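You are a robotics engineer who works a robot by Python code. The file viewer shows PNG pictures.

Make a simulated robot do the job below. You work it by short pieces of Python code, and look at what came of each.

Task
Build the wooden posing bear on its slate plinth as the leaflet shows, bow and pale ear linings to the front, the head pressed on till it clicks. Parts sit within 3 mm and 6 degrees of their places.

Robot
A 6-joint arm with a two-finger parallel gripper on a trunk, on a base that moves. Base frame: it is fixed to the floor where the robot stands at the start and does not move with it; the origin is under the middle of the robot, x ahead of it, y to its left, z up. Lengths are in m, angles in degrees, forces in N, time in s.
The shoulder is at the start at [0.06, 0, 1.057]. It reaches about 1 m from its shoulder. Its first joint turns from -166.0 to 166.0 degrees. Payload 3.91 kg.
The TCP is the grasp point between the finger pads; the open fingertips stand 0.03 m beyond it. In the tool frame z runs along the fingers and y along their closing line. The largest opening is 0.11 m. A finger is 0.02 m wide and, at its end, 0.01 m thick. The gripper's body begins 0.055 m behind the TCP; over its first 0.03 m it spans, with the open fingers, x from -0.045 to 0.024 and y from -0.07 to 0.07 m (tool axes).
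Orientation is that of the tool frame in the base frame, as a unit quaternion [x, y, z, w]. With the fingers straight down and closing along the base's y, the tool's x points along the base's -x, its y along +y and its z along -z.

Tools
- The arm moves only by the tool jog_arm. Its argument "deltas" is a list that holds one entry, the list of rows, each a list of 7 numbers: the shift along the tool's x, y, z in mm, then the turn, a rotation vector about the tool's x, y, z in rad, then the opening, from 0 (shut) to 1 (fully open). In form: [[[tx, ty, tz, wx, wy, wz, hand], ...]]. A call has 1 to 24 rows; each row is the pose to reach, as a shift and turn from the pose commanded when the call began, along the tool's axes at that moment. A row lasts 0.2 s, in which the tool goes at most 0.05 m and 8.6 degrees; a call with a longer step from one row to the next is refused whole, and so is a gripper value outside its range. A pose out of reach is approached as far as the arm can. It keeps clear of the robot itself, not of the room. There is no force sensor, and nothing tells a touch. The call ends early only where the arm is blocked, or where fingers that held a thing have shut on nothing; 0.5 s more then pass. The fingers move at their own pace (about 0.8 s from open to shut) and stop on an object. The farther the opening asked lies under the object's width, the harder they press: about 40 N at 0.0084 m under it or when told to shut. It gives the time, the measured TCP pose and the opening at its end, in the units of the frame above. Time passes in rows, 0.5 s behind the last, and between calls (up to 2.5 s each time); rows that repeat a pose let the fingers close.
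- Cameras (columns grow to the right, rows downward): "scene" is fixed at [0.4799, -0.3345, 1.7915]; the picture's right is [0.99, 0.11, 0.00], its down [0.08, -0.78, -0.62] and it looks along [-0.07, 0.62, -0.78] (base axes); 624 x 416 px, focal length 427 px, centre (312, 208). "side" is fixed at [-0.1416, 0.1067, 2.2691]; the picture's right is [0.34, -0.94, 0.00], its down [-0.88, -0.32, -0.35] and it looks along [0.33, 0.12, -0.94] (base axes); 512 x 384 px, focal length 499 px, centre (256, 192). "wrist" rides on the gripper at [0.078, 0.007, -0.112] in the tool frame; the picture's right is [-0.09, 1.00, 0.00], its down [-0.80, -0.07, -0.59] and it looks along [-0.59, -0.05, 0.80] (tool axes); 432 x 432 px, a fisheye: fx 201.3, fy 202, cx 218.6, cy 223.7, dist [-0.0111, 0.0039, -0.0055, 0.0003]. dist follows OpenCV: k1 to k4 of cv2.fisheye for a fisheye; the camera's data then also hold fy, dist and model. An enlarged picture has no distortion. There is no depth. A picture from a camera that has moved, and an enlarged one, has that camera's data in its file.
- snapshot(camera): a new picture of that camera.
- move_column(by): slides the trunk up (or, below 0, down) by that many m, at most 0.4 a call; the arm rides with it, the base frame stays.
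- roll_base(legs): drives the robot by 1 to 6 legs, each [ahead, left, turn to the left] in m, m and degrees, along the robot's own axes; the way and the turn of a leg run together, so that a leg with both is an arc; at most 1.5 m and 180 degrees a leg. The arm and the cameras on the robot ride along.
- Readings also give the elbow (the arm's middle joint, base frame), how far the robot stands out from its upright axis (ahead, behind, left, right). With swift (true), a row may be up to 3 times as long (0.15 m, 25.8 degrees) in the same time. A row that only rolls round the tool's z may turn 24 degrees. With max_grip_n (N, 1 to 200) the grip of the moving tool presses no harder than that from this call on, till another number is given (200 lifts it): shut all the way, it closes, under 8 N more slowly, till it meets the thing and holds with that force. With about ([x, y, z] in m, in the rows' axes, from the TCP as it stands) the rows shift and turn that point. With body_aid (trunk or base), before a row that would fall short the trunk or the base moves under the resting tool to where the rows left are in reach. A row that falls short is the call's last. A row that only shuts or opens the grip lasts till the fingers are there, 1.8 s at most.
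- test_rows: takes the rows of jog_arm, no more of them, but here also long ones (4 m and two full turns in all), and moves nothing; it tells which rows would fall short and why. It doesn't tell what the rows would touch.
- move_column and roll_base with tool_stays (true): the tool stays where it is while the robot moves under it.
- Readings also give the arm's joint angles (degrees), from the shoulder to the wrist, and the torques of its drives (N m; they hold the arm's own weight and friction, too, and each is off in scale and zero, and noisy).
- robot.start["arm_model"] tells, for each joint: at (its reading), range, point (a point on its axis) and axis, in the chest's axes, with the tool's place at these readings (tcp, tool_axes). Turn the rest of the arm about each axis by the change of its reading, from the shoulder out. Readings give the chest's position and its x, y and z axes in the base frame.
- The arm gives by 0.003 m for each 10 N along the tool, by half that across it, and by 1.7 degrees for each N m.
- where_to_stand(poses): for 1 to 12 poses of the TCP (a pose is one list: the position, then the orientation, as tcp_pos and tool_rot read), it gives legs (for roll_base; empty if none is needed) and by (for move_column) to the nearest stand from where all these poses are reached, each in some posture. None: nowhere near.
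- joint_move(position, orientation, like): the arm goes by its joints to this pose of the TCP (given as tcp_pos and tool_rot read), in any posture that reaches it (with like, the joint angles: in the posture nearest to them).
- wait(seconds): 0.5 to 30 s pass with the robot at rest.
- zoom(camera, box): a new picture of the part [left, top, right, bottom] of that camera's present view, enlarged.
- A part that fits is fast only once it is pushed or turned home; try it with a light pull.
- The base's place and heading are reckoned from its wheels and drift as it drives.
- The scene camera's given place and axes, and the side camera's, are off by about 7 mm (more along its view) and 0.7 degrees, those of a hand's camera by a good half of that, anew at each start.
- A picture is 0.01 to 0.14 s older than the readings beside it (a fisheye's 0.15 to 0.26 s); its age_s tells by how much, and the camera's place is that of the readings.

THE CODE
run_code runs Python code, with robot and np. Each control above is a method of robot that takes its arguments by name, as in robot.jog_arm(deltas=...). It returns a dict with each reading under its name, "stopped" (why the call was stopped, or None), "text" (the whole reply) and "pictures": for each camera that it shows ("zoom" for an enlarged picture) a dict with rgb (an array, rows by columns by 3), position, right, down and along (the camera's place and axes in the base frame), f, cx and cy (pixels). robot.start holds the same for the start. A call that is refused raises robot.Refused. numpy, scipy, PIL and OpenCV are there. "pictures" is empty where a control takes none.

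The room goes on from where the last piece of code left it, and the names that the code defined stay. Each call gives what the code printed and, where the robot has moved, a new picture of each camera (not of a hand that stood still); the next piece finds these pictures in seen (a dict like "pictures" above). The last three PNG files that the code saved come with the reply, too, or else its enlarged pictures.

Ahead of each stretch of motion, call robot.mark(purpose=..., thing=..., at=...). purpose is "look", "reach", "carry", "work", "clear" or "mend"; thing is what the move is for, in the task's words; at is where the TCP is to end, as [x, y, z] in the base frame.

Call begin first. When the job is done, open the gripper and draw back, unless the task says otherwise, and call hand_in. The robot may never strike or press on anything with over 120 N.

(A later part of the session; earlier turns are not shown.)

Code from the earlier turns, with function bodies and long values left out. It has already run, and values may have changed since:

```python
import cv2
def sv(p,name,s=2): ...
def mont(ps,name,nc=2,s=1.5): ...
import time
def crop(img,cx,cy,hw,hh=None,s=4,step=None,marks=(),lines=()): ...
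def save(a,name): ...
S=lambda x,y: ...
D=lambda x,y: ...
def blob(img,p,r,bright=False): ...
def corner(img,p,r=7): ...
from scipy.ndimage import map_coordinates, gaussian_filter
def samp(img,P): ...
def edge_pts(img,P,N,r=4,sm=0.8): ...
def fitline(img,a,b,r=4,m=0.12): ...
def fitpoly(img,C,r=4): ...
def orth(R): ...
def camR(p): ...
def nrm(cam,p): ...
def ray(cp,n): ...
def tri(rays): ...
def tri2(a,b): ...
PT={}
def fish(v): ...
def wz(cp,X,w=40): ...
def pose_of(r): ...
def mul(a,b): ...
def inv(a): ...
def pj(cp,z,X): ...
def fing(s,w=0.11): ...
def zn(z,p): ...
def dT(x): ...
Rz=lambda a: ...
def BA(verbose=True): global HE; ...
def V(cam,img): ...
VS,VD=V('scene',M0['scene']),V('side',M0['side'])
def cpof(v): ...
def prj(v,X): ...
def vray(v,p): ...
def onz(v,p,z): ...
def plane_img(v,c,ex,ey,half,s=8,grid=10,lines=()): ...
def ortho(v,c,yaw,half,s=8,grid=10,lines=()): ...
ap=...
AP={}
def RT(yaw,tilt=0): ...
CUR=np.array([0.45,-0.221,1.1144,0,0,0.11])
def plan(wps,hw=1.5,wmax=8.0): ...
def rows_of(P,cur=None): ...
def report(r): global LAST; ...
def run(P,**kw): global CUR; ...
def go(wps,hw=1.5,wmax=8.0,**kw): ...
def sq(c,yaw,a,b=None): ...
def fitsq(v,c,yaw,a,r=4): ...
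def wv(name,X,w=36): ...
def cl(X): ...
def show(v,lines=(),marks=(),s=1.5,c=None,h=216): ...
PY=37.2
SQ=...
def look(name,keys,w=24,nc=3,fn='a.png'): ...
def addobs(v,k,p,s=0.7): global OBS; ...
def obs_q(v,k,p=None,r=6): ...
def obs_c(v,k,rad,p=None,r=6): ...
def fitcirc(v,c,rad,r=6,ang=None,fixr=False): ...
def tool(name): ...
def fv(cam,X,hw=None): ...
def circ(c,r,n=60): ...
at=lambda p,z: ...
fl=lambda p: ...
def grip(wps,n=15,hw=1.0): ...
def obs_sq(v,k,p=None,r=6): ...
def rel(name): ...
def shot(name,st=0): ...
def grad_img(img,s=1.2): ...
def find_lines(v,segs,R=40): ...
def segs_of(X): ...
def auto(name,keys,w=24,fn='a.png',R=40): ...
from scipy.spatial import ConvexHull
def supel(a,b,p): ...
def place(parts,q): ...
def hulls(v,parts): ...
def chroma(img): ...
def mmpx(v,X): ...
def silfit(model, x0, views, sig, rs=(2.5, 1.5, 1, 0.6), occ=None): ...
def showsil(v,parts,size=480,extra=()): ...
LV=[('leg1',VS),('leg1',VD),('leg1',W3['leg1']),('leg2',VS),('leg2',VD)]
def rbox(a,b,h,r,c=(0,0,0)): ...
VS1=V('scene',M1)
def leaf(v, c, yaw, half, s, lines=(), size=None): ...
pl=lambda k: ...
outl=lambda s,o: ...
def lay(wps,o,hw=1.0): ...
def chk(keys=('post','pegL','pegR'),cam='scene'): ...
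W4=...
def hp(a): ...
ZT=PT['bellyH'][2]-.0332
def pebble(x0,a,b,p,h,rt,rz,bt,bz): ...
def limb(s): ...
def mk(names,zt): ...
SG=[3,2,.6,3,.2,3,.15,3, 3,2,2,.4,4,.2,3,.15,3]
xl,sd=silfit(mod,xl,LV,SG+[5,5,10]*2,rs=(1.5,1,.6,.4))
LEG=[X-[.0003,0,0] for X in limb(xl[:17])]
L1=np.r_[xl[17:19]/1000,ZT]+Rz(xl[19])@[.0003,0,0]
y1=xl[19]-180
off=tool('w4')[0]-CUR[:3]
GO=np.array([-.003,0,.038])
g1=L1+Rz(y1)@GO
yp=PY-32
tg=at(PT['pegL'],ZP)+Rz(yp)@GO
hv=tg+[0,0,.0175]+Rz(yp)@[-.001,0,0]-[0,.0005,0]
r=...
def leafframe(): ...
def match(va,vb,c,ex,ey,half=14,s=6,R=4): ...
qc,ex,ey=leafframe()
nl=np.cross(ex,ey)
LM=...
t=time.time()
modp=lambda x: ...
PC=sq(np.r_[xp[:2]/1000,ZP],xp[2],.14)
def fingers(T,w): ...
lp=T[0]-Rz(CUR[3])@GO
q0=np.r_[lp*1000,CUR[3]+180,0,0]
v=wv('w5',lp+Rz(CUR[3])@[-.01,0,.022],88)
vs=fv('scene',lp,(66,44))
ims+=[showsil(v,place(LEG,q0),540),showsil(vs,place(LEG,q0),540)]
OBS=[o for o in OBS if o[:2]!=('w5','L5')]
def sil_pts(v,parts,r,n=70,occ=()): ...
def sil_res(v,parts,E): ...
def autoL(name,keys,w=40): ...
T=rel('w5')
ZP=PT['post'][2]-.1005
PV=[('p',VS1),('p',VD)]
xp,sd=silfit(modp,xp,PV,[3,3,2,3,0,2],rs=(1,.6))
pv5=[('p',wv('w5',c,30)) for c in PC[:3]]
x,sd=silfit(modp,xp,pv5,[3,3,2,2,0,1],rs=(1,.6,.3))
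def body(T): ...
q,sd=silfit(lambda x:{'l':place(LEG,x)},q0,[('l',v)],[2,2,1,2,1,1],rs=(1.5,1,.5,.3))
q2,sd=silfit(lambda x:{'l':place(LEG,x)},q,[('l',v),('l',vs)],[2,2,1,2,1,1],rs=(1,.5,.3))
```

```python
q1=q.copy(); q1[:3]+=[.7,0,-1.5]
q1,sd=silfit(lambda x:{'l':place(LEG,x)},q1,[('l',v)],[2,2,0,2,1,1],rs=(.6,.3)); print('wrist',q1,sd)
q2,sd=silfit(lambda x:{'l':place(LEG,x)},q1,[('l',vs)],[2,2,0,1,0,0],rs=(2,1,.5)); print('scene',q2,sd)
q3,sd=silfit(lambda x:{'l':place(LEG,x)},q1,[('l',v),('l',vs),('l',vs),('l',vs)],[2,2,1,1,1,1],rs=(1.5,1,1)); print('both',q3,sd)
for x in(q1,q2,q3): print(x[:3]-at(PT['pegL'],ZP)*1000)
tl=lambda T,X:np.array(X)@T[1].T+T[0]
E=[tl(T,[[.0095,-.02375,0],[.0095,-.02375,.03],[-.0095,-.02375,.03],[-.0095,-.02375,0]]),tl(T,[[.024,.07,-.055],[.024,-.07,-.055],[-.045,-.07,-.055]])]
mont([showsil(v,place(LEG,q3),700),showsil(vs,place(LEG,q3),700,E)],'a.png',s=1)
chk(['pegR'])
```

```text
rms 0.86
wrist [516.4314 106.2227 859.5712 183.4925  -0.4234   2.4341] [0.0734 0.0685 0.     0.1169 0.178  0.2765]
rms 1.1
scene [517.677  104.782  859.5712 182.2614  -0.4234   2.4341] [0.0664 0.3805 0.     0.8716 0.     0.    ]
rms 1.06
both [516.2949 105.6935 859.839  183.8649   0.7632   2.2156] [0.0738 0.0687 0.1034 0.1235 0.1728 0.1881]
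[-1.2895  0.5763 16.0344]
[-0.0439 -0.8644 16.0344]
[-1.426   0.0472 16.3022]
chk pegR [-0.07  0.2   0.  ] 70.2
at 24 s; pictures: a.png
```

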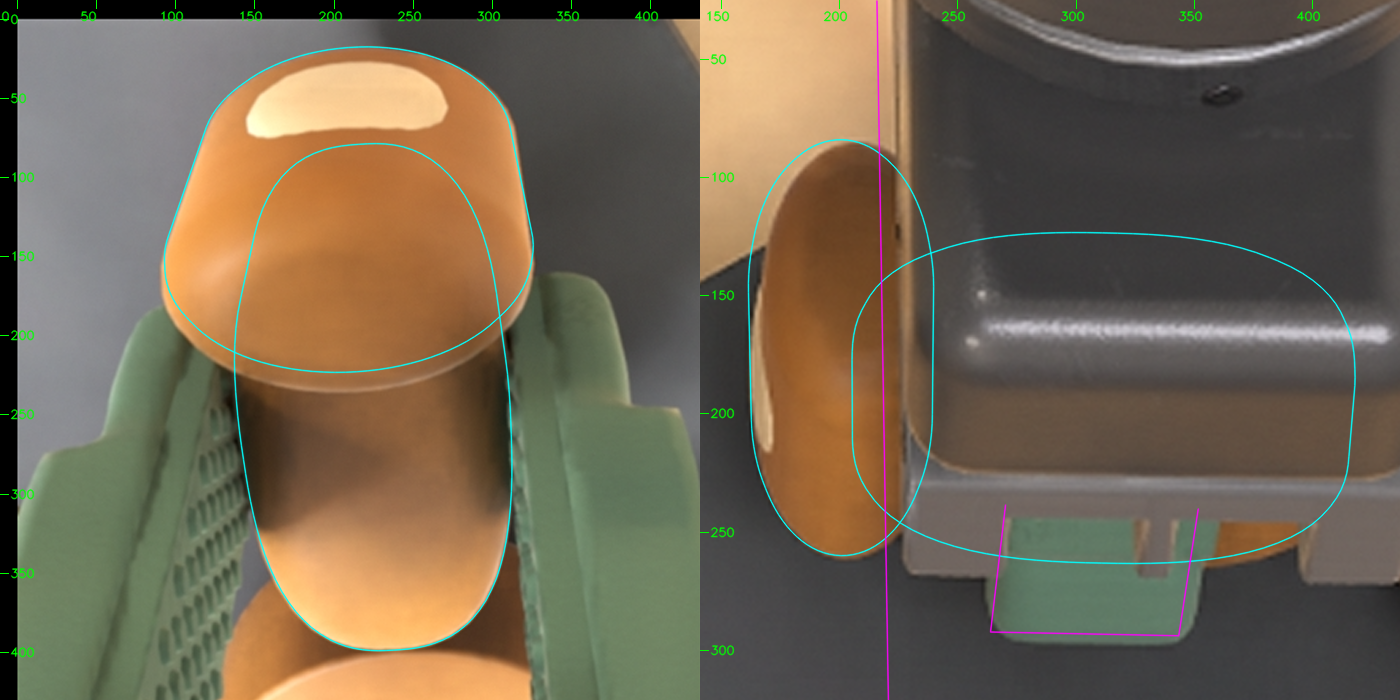

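```python
def inhand(): return robot.zoom(camera='wrist',box=[165,140,265,240])['pictures']['zoom']
def cmp(a,b,fn='a.png'):
    g=lambda p:(lambda x:np.clip(x/x.mean()*120,0,255))(p['rgb'].mean(2))
    mont([a['rgb'],b['rgb'],np.stack([g(a),g(b),g(b)],2).astype(np.uint8)],fn,nc=3,s=1.4)
h0=inhand()
r=go([dict(d=[.0014,.0001,-.003],yaw=CUR[3]+1.4,v=3),dict(d=[0,0,-.0145],v=4)],hw=1)
cmp(h0,inhand())
```

```text
t 26.1 stopped None tcp [0.5145 0.1075 0.8816] cmd [0.5152 0.105  0.8813 6.6    0.     0.    ] 
 err mm [-0.7  2.5  0.3] rot err [-0.23 -0.01 -0.18] width 0.0275 
 joints [-21.4, 45.1, 0.0, 95.1, -0.3, 39.7, 15.2] tq [-1.51, -13.09, -0.5, -4.3, -0.22, 0.74, 0.08] chest [0.001, 0.0013, 1.0579]
at 26 s; pictures: scene, wrist, side, a.png
```

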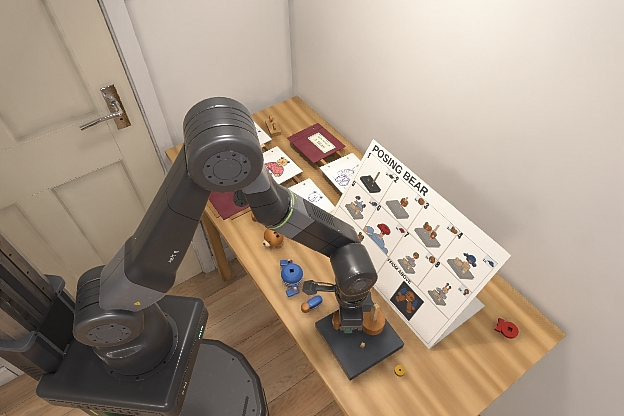

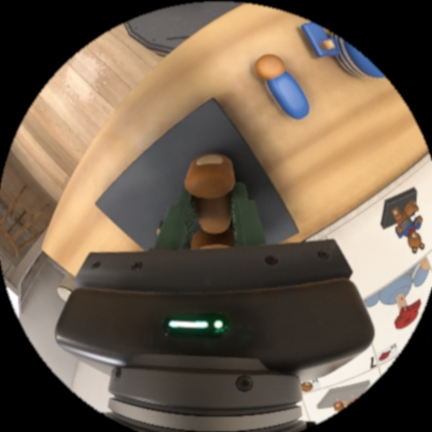

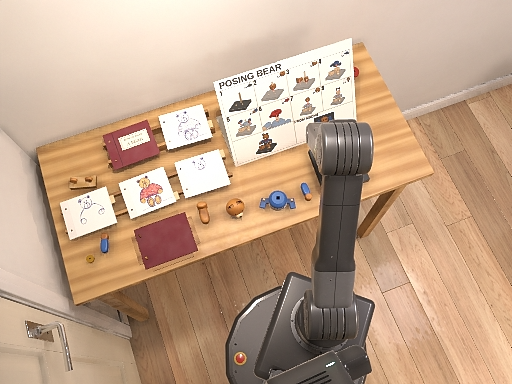

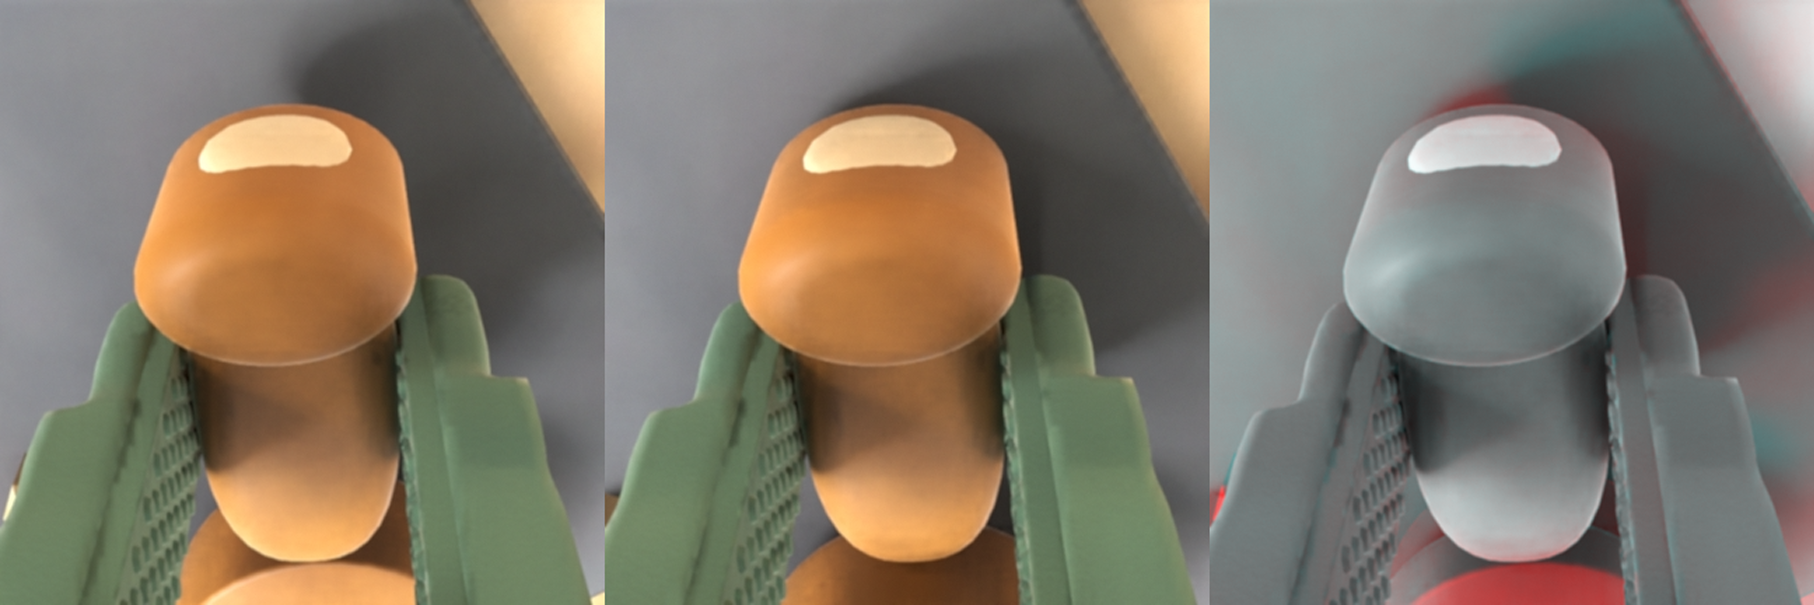

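```python
def release(o):
    k=CUR.copy(); k[5]=o; return run(np.array([k]))
robot.mark(purpose='clear',thing='first leg of the bear',at=fl(CUR[:3]+[0,0,.06]))
r=release(.044)
L2=np.r_[xl[20:22]/1000,ZT]; y2=xl[22]; g2=L2+[0,0,.038]
robot.mark(purpose='reach',thing='second leg of the bear',at=fl(g2))
r=go([dict(d=[0,0,.06],v=30),dict(p=at(CUR[:3]*.7+g2*.3,.96),yaw=15),dict(p=g2+[0,0,.075],yaw=y2),dict(p=g2+[0,0,.04],v=20)])
shot('w6'); chk(['post','pegR'])
def seat(parts,q0,size=480,occ=()):
    vv=[('l',fv(c,np.array(q0[:3])/1000+[0,0,.015])) for c in('scene','side')]
    for _,v in vv: v['occ']=list(occ)
    q,sd=silfit(lambda x:{'l':place(parts,x)},q0,vv,[3,3,3,4],rs=(2,1,.6)); print('seat: off by',(q-q0).round(2),'sd',sd.round(2))
    return q,[showsil(v,place(parts,q),size) for _,v in vv]
qL,ims=seat(LEG,np.r_[at(PT['pegL'],ZP)*1000,185.0])
Z6=auto('w6',['C1','chestH'])
v6=wv('w6',L2+[.004,.003,.016],74); ims.append(showsil(v6,mk(['leg1','leg2'],ZT)(xl)['leg2']))
mont(ims,'b.png',nc=3,s=1)
```

```text
t 26.9 stopped None tcp [0.5149 0.1071 0.8801] cmd [0.5152 0.105  0.8813 6.6    0.     0.044 ] 
 err mm [-0.3  2.1 -1.2] rot err [-0.23 -0.01 -0.18] width 0.0444 
 joints [-21.4, 45.2, 0.0, 95.1, -0.3, 39.7, 15.2] tq [-0.54, -14.26, -0.38, -6.41, -0.44, -0.01, -0.06] chest [0.0009, 0.0014, 1.0578]
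t 31.2 stopped None tcp [0.2481 0.4227 0.8956] cmd [ 0.2485  0.4201  0.8976 34.5275  0.      0.044 ] 
 err mm [-0.4  2.6 -2. ] rot err [-0.22 -0.07  0.02] width 0.0444 
 joints [-74.1, 43.0, 0.0, 95.9, -0.2, 41.2, 39.7] tq [-0.64, -13.65, -0.29, -7.52, -0.43, 0.03, -0.07] chest [0.0006, 0.0026, 1.0579]
picture pose - cmd [-0.0328  1.5339 -2.9734]
chk post [0.03 0.43 0.  ] 35.5
chk pegR [0.01 0.13 0.  ] 68.5
rms 1.05
seat: off by [-0.13 -0.21  0.4   0.01] sd [0.05 0.07 0.15 0.17]
C1 [-2.3285 -7.9247  0.    ] 0.0036925657491648288
chestH shift [-1.6912  2.1329  0.    ] yaw 18.8 size 10.49
at 31 s; pictures: scene, wrist, side, a.png, b.png
```

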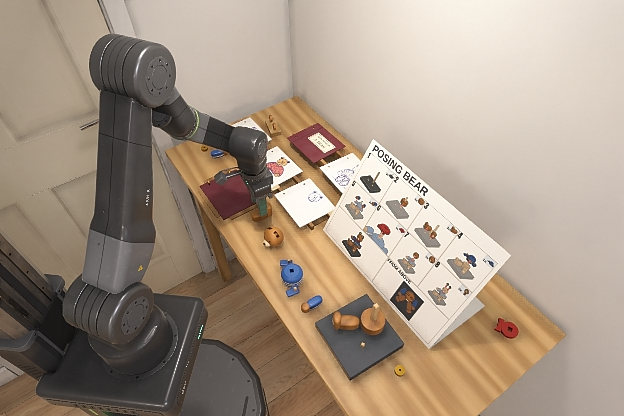

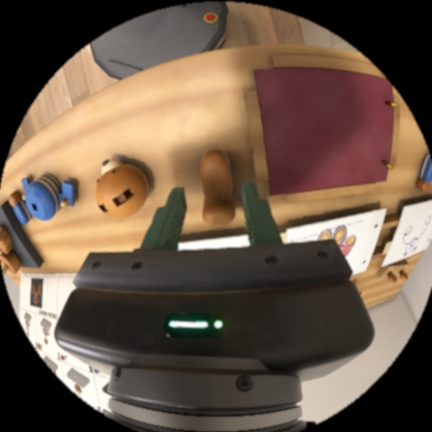

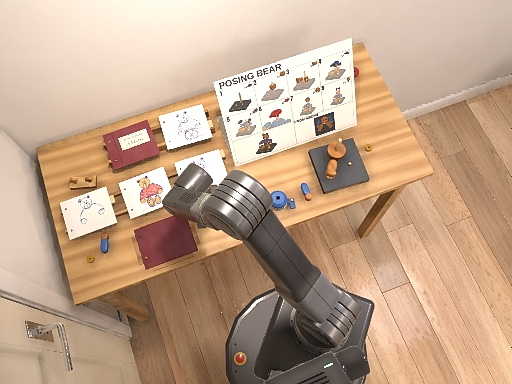

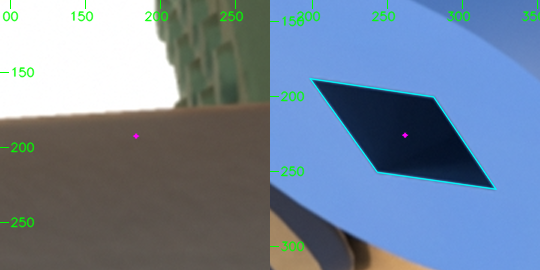

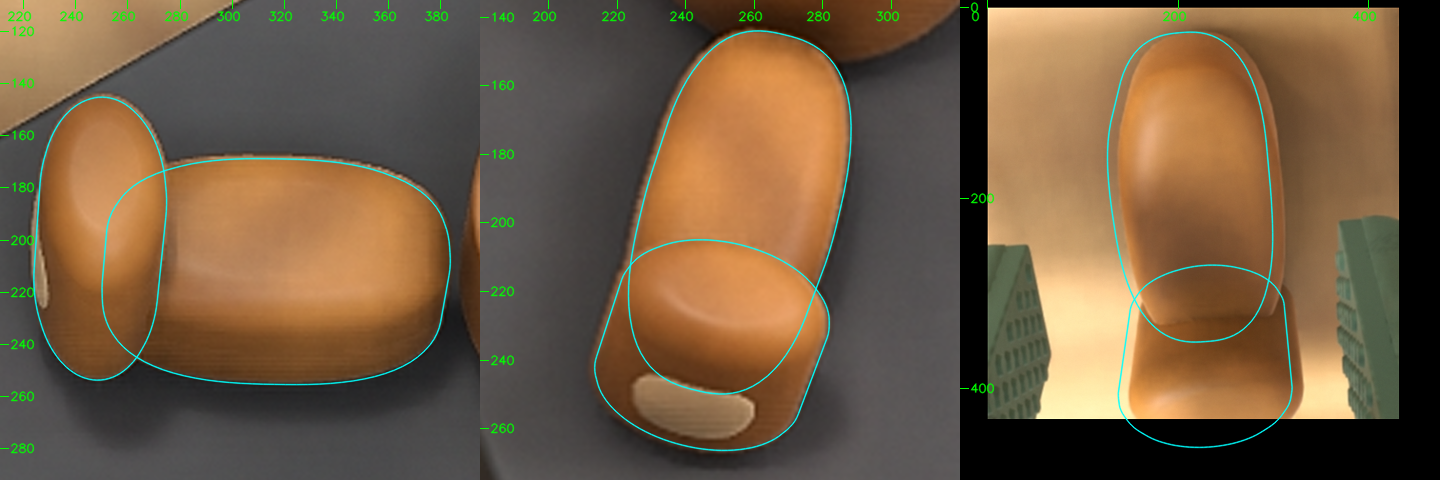

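```python
OBS=[o for o in OBS if o[:2]!=('w6','C1')]
auto('w6',['cpL'],fn=None); autoL('w6',['Lfrom']); SIGP=.0012; BA(); T=rel('w6')
v6=wv('w6',L2+[.008,.006,.018],84); LV.append(('leg2',v6))
mod=mk(['leg1','leg2'],ZT); xl2,sd=silfit(mod,xl,LV,SG+[5,5,10]*2,rs=(1.5,1,.6,.4)); print(xl.round(2),'\n',xl2.round(2))
q,sd=silfit(lambda x:{'l':place(limb(xl2[:17]),x)},np.r_[xl2[20:22],ZT*1000,xl2[22]],[('l',v6)],[3,3,0,3],rs=(1.5,1,.5)); print(q)
mont([showsil(v6,mod(xl2)['leg2']),showsil(W4['leg1'],mod(xl2)['leg1'])],'a.png',s=1)
AP['head'],_=tri2(*ap['head'])
H6=wv('w6',AP['head'],72); H6b=wv('w6',AP['head']+[0,0,.02],44)
mont([show(H6,s=1.5),show(H6b,s=1.5),show(W4['head'],s=1.5),show(VS,c=AP['head'],h=72,s=4.5),show(VD,c=AP['head'],h=72,s=4.5)],'b.png',nc=3,s=1)
```

```text
cpL shift [-1.4605  1.9459  0.    ] yaw 7.0 size 4.44
Lfrom 0.96 [ 1.41 -1.47  0.17]
cost 36.88736938484314 dof 147
scene [ 8.63 -1.17  5.07  1.14 -0.47  0.11] [1.69 1.51 1.82 0.08 0.09 0.08]
side [-0.96  0.69  8.54  0.22 -0.29 -0.34] [2.75 2.91 2.9  0.11 0.1  0.07]
HE [ 3.93  0.6   2.89 -0.04 -0.11 -0.18] [0.24 0.41 0.46 0.1  0.08 0.06]
tip [-0.0002 -0.0001]
w0 [ 0.97 -0.19 -0.27 -0.02  0.02  0.  ]
w1 [ 0.33 -0.18  0.67  0.01  0.04  0.  ]
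w2 [-0.29 -0.61 -1.08  0.02 -0.07  0.03]
w3 [-0.23  0.04 -0.31 -0.02  0.02 -0.01]
w4 [-0.16  0.65  0.26  0.01 -0.02 -0.  ]
w5 [-0.13  0.71  0.91  0.01 -0.   -0.01]
w6 [ 0.15 -0.67 -0.33  0.    0.01 -0.01]
stations []
post [0.5733 0.1105 0.9437] [0.0006 0.0005 0.0008]
w6 tool [0.2487 0.4198 0.8974] minus cmd [ 0.2502 -0.3317 -0.2672] rot [-0.1813 -0.0628 -0.121 ]
rms 0.59
[ 25.5   13.71   2.58  28.55   0.83   8.95   0.31   3.54  26.59   9.3   15.22   2.01  45.77   0.95   9.67   0.92   7.65 460.04 280.39 246.03 248.48
 420.12  34.53] 
 [ 26.03  13.74   2.57  29.09   1.04   9.65   0.21   3.16  26.14   9.29  15.31   2.    46.82   1.22  11.15   1.02   6.69 459.76 280.39 246.01 248.5
 421.35  34.72]
rms 0.56
[248.5504 421.4511 819.6417  34.6632]
at 31 s; pictures: a.png, b.png
```

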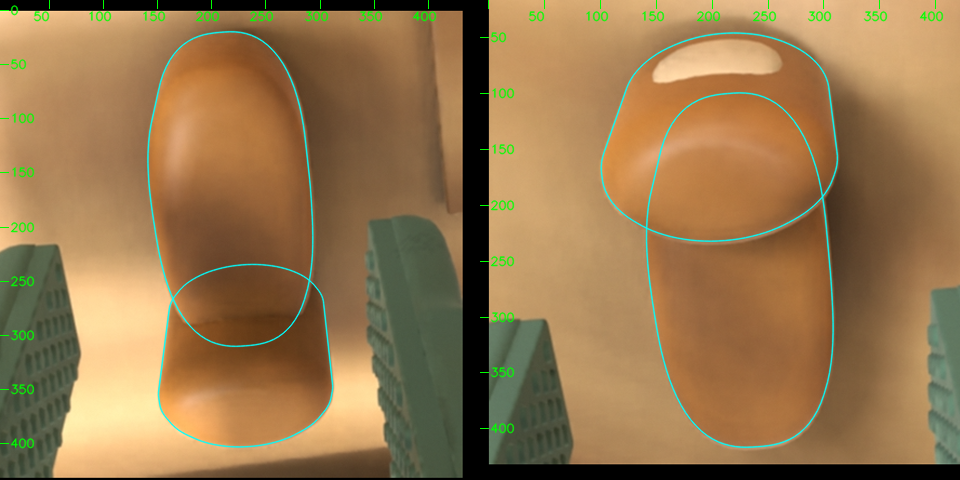

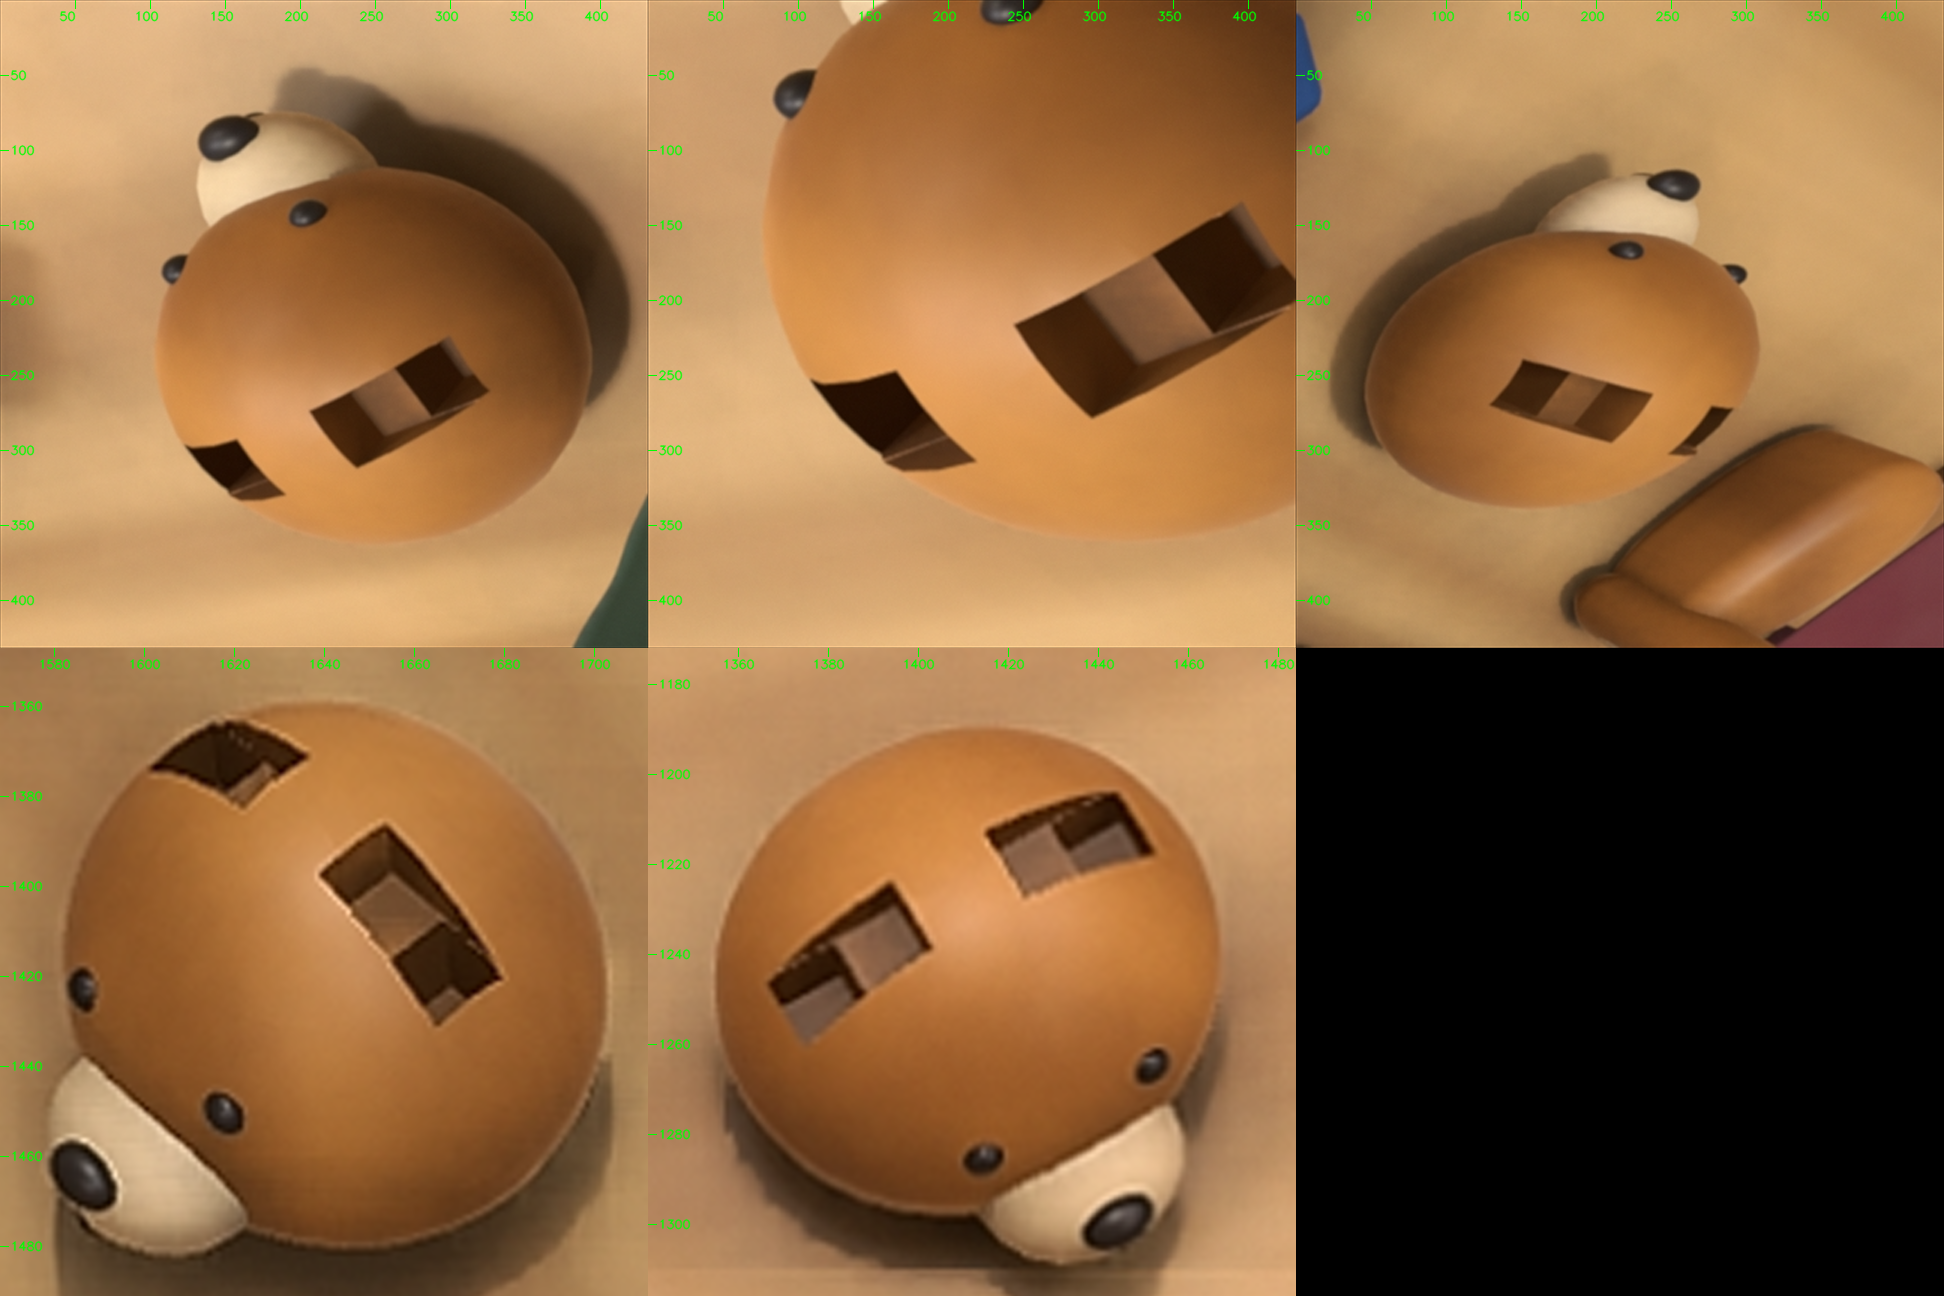

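```python
xl=xl2; LEG=limb(xl[:17]); ZP=PT['post'][2]-.1006
off=tool('w6')[0]-CUR[:3]; g2=np.r_[q[:2]/1000,ZT+.038]; y2=q[3]
robot.mark(purpose='reach',thing='second leg of the bear',at=fl(g2))
r=grip([dict(p=g2-off,yaw=y2,o=.044,v=18)])
assert 0.024<r['width']<0.03
PY=37.0; yp=PY+32-180; tg=at(PT['pegR'],ZP+.038); hv=tg+[0,0,.0175]+Rz(yp)@[.0012,0,0]-[.0004,.0005,0]
robot.mark(purpose='carry',thing='second leg of the bear',at=fl(tg))
W=[dict(d=[0,0,.05],v=28),dict(p=at(g2*.92+tg*.08,.95),yaw=y2-12),dict(p=at(hv,.95)+Rz(yp)@[.014,0,0],yaw=yp),dict(p=hv+[0,0,.014]+Rz(yp)@[.005,0,0],v=25),dict(p=hv,v=10)]
try: r=go(W,wmax=12)
except robot.Refused as e: print(e)
else: shot('w7')
```

```text
t 34.4 stopped None tcp [0.2481 0.423  0.857 ] cmd [ 0.2483  0.4218  0.8579 34.6632  0.      0.    ] 
 err mm [-0.2  1.2 -0.9] rot err [-0.22 -0.07 -0.11] width 0.0272 
 joints [-74.2, 47.8, 0.0, 96.0, -0.2, 36.3, 39.8] tq [-0.57, -14.54, -0.49, -6.21, -0.51, 0.14, -0.02] chest [0.0006, 0.0027, 1.0579]
row 5 steps farther than a row can; nothing moved
at 34 s; pictures: scene, wrist, side
```

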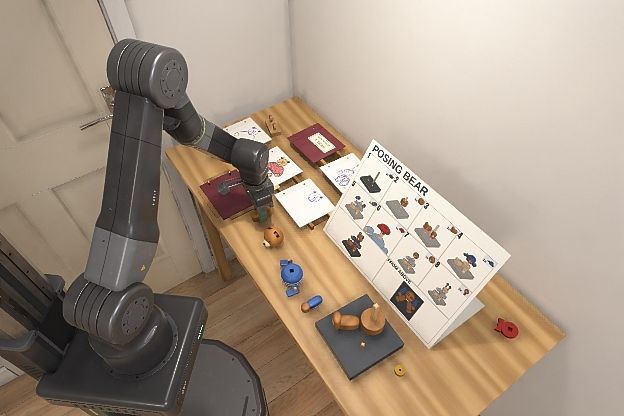

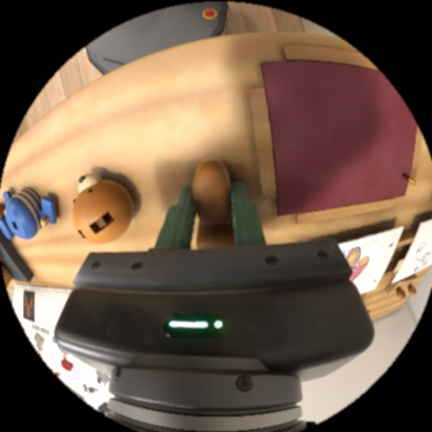

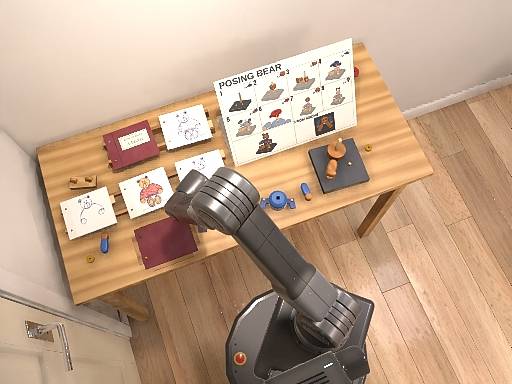

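```python
W=[dict(d=[0,0,.012],v=20),dict(d=[0,0,.04],yaw=y2-15,v=30),dict(p=at(g2*.93+tg*.07,.95),yaw=y2-30),dict(p=at(hv,.95)+Rz(yp)@[.014,0,0],yaw=yp+4),dict(p=hv+[0,0,.014]+Rz(yp)@[.005,0,0],yaw=yp,v=25),dict(p=hv,v=10)]
print(len(plan(W,wmax=8.5)))
r=go(W,wmax=8.5); shot('w7')
```

```text
23
t 39.8 stopped None tcp [0.5514 0.0595 0.8991] cmd [   0.5524    0.0571    0.8986 -111.        0.        0.    ] 
 err mm [-1.   2.4  0.5] rot err [-0.06  0.09  0.22] width 0.0272 
 joints [-14.4, 45.4, 0.0, 89.6, 0.0, 45.0, 125.2] tq [-1.0, -14.82, -0.44, -7.87, -0.63, -0.09, -0.01] chest [0.0016, 0.0001, 1.0569]
picture pose - cmd [-0.4034  2.8387  0.1401]
at 40 s; pictures: scene, wrist, side
```

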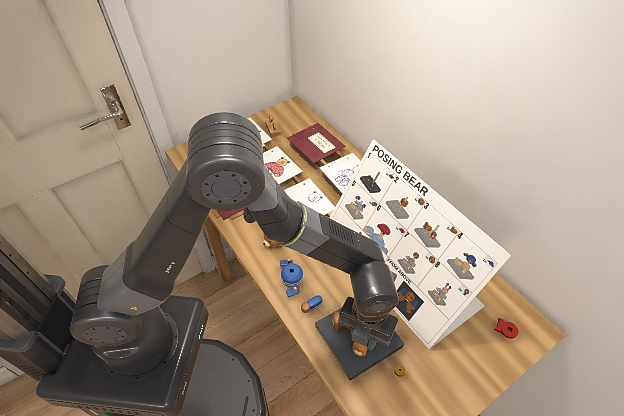

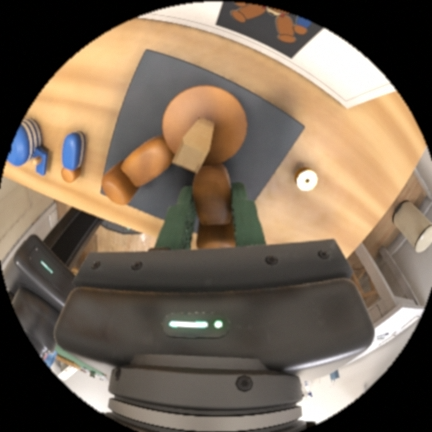

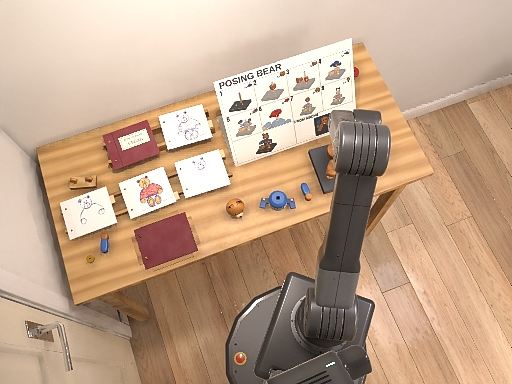

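```python
SQ['post']=(PY,.0075)
auto('w7',['post'],w=60,fn='b.png',R=60); auto('w7',['sp1','qBR'],w=24,fn='c.png'); BA(); T=rel('w7'); ZP=PT['post'][2]-.1006
def plinth_check(name,idx):
    global xp
    xp[4]=ZP*1000; xp,sd=silfit(modp,xp,PV,[3,3,2,3,0,0],rs=(.6,))
    x,sd=silfit(modp,xp,[('p',wv(name,PC[i],30)) for i in idx],[3,3,2,0,1,0],rs=(1.5,.6,.3)); print('plinth in wrist',x-xp)
xp[5]=1.5; xp[3]=148.3; plinth_check('w7',[0,3])
lp=T[0]-[0,0,.038]; q0=np.r_[lp*1000,CUR[3],0,0]
v=wv('w7',lp+Rz(CUR[3])@[-.002,0,.022],90); vs=fv('scene',lp+[0,0,.01],(66,44))
def postbox(): return [rbox(10.4,10.4,101,.1,(0,0,-50))@Rz(PY).T+PT['post']]
def body(T): return [rbox(68,142,45,1,(-11.5,0,-77))@T[1].T+T[0]]
v['occ']=fingers(T,.0272)+postbox()+body(T); vs['occ']=fingers(T,.0272)+body(T); v['wt']=np.float32([1,1,3])
q,sd=silfit(lambda x:{'l':place(LEG,x)},q0,[('l',v)],[2,2,.4,2,.3,.3],rs=(1.5,1,.5,.3)); print(q,sd)
q2,sd=silfit(lambda x:{'l':place(LEG,x)},q,[('l',v),('l',vs)],[2,2,.4,2,.5,.5],rs=(1.5,1,.5)); print(q2,sd)
print('socket-peg',q[:3]-at(PT['pegR'],ZP)*1000,q2[:3]-at(PT['pegR'],ZP)*1000,'in tool',(q[:3]-T[0]*1000)@T[1])
mont([showsil(v,place(LEG,q2),700),showsil(vs,place(LEG,q2),700)],'a.png',s=1)
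```

```text
post shift [-2.0801 -0.7195  0.    ] yaw 36.8 size 7.38
sp1 [-2.0029 -1.6192  0.    ] 0.0027659666335047056
qBR [ 0.5146 -0.9111]
cost 43.454810118071805 dof 153
scene [ 8.81 -2.05  5.8   1.09 -0.49  0.16] [1.37 1.28 1.78 0.06 0.08 0.07]
side [-2.95  0.11  9.84  0.2  -0.2  -0.33] [2.42 2.49 2.83 0.09 0.09 0.07]
HE [ 4.11  0.77  2.88  0.02 -0.16 -0.19] [0.21 0.36 0.45 0.07 0.07 0.06]
tip [-0.0002 -0.    ]
w0 [ 1.16  0.05 -0.52 -0.02 -0.    0.01]
w1 [ 0.8   0.08  0.53 -0.01  0.04  0.01]
w2 [-0.02 -0.5  -1.07  0.01 -0.08  0.04]
w3 [ 0.09  0.16 -0.33 -0.01  0.02 -0.  ]
w4 [ 0.14  0.72  0.37 -0.01 -0.01  0.02]
w5 [ 0.11  0.49  0.82  0.01 -0.   -0.01]
w6 [ 0.25 -0.95 -0.22  0.    0.01 -0.  ]
w7 [ 1.28  1.26  0.3   0.04  0.03 -0.06]
stations []
post [0.5729 0.1105 0.9437] [0.0005 0.0005 0.0008]
w7 tool [0.554  0.0584 0.8984] minus cmd [ 1.5505  1.3102 -0.2645] rot [ 0.1083 -0.0713  0.0798]
rms 0.79
rms 0.44
plinth in wrist [ 0.6476  0.1208 -0.0291  0.      0.295   0.    ]
rms 0.77
[ 554.8409   60.2637  860.9799 -110.1723    0.2076    0.0407] [0.0715 0.1298 0.3116 0.126  0.2034 0.2922]
rms 1.03
[ 554.5324   59.918   860.6775 -111.5735    0.0215    0.5291] [0.0552 0.118  0.1492 0.1267 0.2015 0.4321]
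socket-peg [ 2.0244  1.7847 17.8425] [ 1.7159  1.4389 17.5402] in tool [ 1.9925  0.1045 37.3849]
at 40 s; pictures: b.png, c.png, a.png
```

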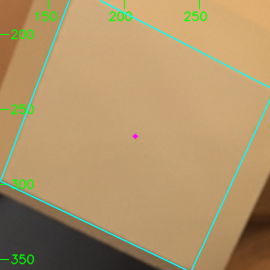

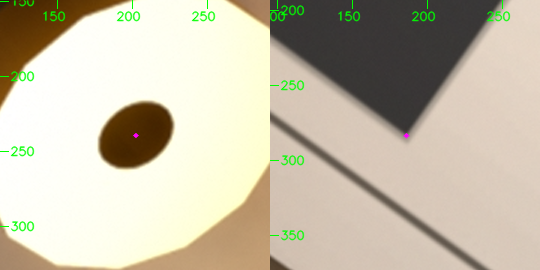

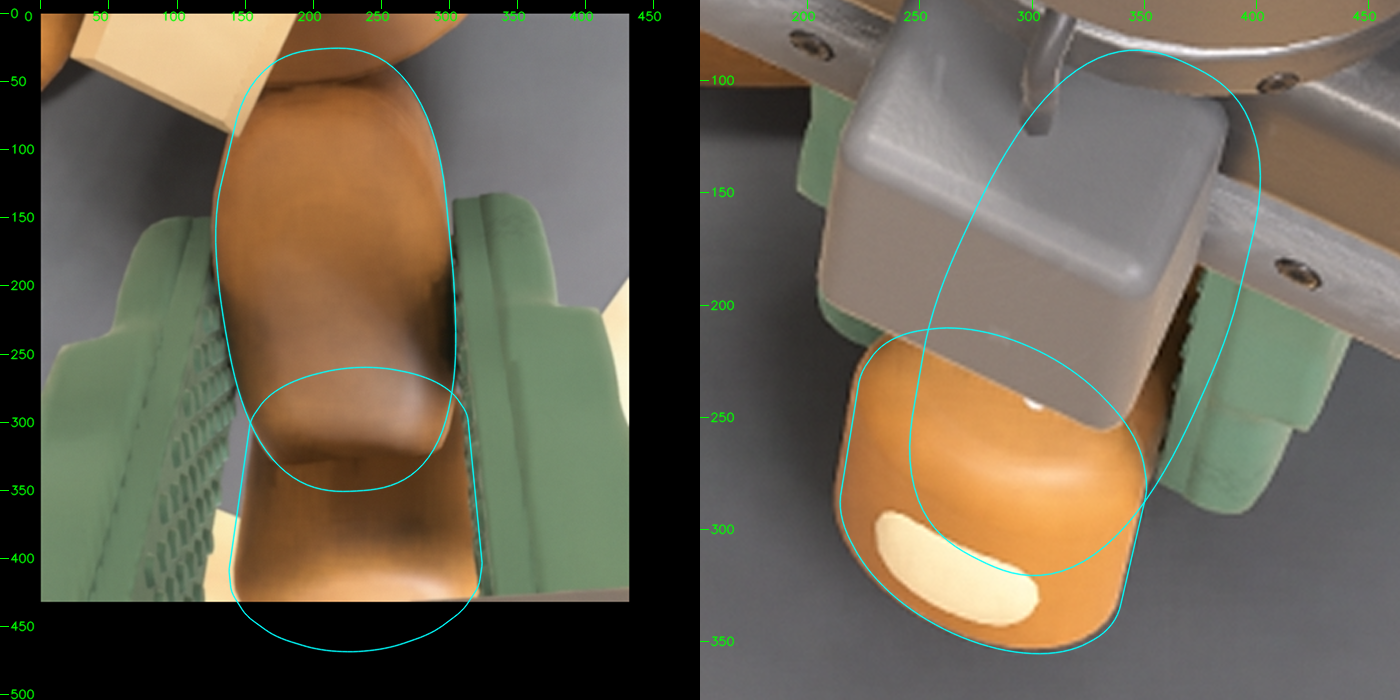

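```python
def body(T): return [rbox(47,142,45,1,(0,0,-77))@T[1].T+T[0],rbox(26,26,26,1,(-34,0,-80))@T[1].T+T[0]]
def bellyhull(): return [np.vstack([circ(at(PT['post'],ZP+.0332),.0278),circ(at(PT['post'],ZP+.02),.0278)])]
v['occ']=fingers(T,.0272)+postbox()+body(T)+bellyhull(); vs['occ']=fingers(T,.0272)+body(T)
vs2=fv('scene',lp+Rz(CUR[3])@[.02,0,.02],(42,28)); vs2['occ']=body(T)
f=lambda x:{'l':place(LEG,x)}
qa,sd=silfit(f,q0,[('l',v)],[2,2,.3,2,.2,.2],rs=(1.5,1,.5,.3)); print(qa,sd)
qb,sd=silfit(f,np.r_[q[:2],q0[2],q[3],0,0],[('l',vs2)],[2,2,0,0,0,0],rs=(1.5,1,.5)); print(qb,sd)
qc_,sd=silfit(f,qb,[('l',v),('l',vs2)],[2,2,.4,2,.3,.3],rs=(1,.5)); print(qc_,sd)
for x in(qa,qb,qc_): print('socket-peg',x[:3]-at(PT['pegR'],ZP)*1000,'in tool',(x[:3]-T[0]*1000)@T[1])
E=[tl(T,[[-.0095,s*.0136,0],[-.0095,s*.0136,.03],[-.0095,s*.0236,.03]]) for s in(1,-1)]
mont([showsil(v,place(LEG,qa),640),showsil(vs2,place(LEG,qb)[1:],640,E),showsil(v,place(LEG,qb),640)],'a.png',nc=3,s=1)
```

```text
rms 0.73
[ 554.9043   60.6837  860.8738 -109.8553    0.1497    0.0037] [0.0762 0.147  0.2605 0.1136 0.1609 0.197 ]
rms 1.05
[ 553.2458   60.3341  860.3602 -110.1723    0.        0.    ] [0.0376 0.0344 0.     0.     0.     0.    ]
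rms 1.14
[ 554.1897   60.2675  859.8593 -111.9648    0.4548    0.2529] [0.0522 0.0987 0.2036 0.1369 0.1564 0.2376]
socket-peg [ 2.0878  2.2046 17.7364] in tool [ 2.4071  0.0136 37.4918]
socket-peg [ 0.4293  1.855  17.2229] in tool [ 1.4873 -1.4109 38.0027]
socket-peg [ 1.3732  1.7884 16.722 ] in tool [ 1.761  -0.5058 38.5046]
at 40 s; pictures: a.png
```

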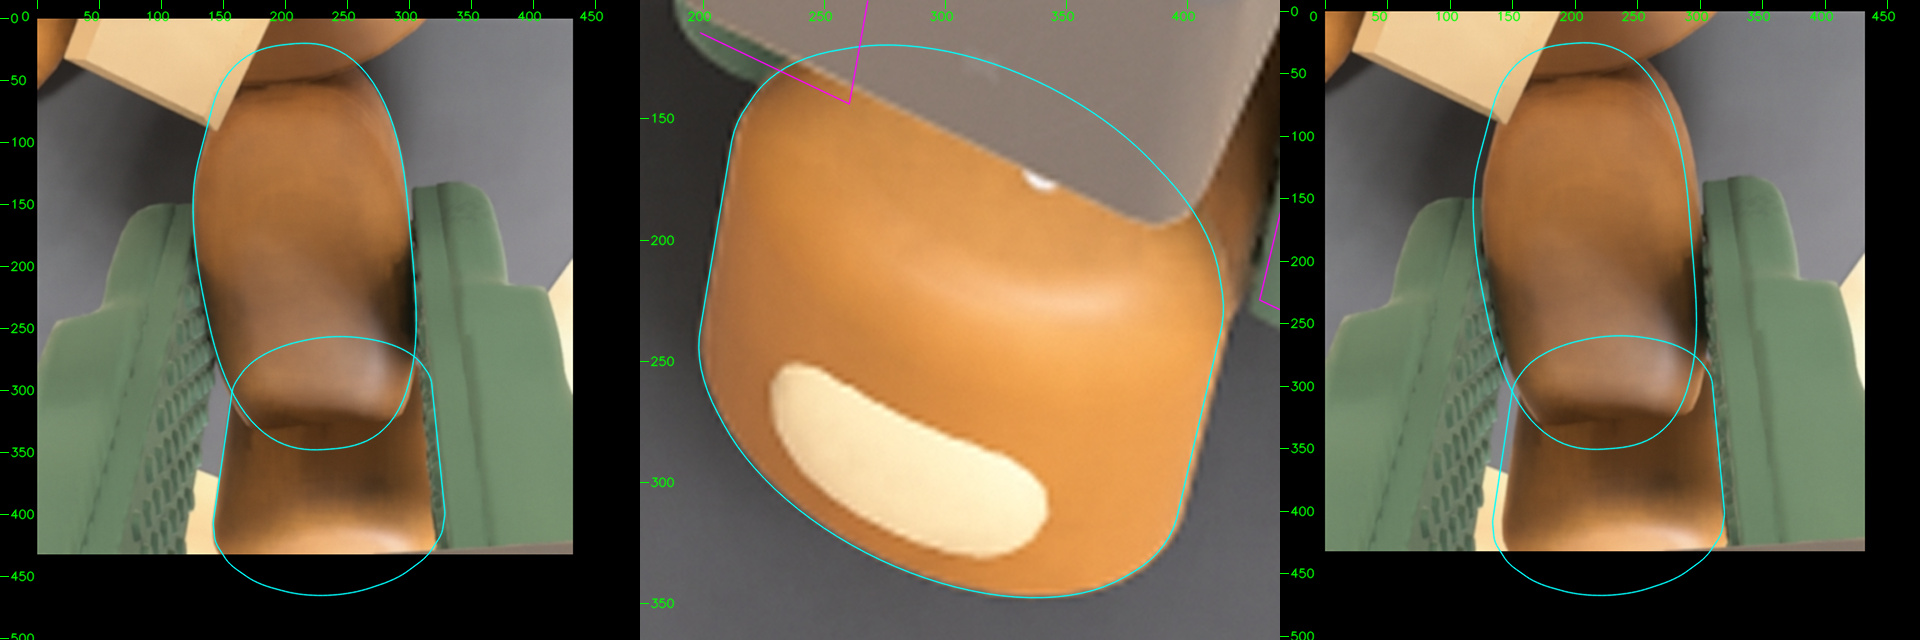

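```python
h0=inhand()
r=go([dict(d=[-.0009,-.0016,-.002],yaw=CUR[3]-.5,v=2.5),dict(d=[0,0,-.015],v=4)],hw=1)
cmp(h0,inhand())
```

```text
t 41.5 stopped None tcp [0.5522 0.0575 0.8809] cmd [   0.5515    0.0555    0.8816 -111.5       0.        0.    ] 
 err mm [ 0.7  2.  -0.7] rot err [0.03 0.16 0.31] width 0.0272 
 joints [-14.3, 47.3, 0.0, 90.0, 0.0, 42.7, 125.6] tq [-0.98, -15.2, -0.55, -7.16, -0.5, 0.23, 0.01] chest [0.0017, 0.0001, 1.0569]
at 42 s; pictures: scene, wrist, side, a.png
```

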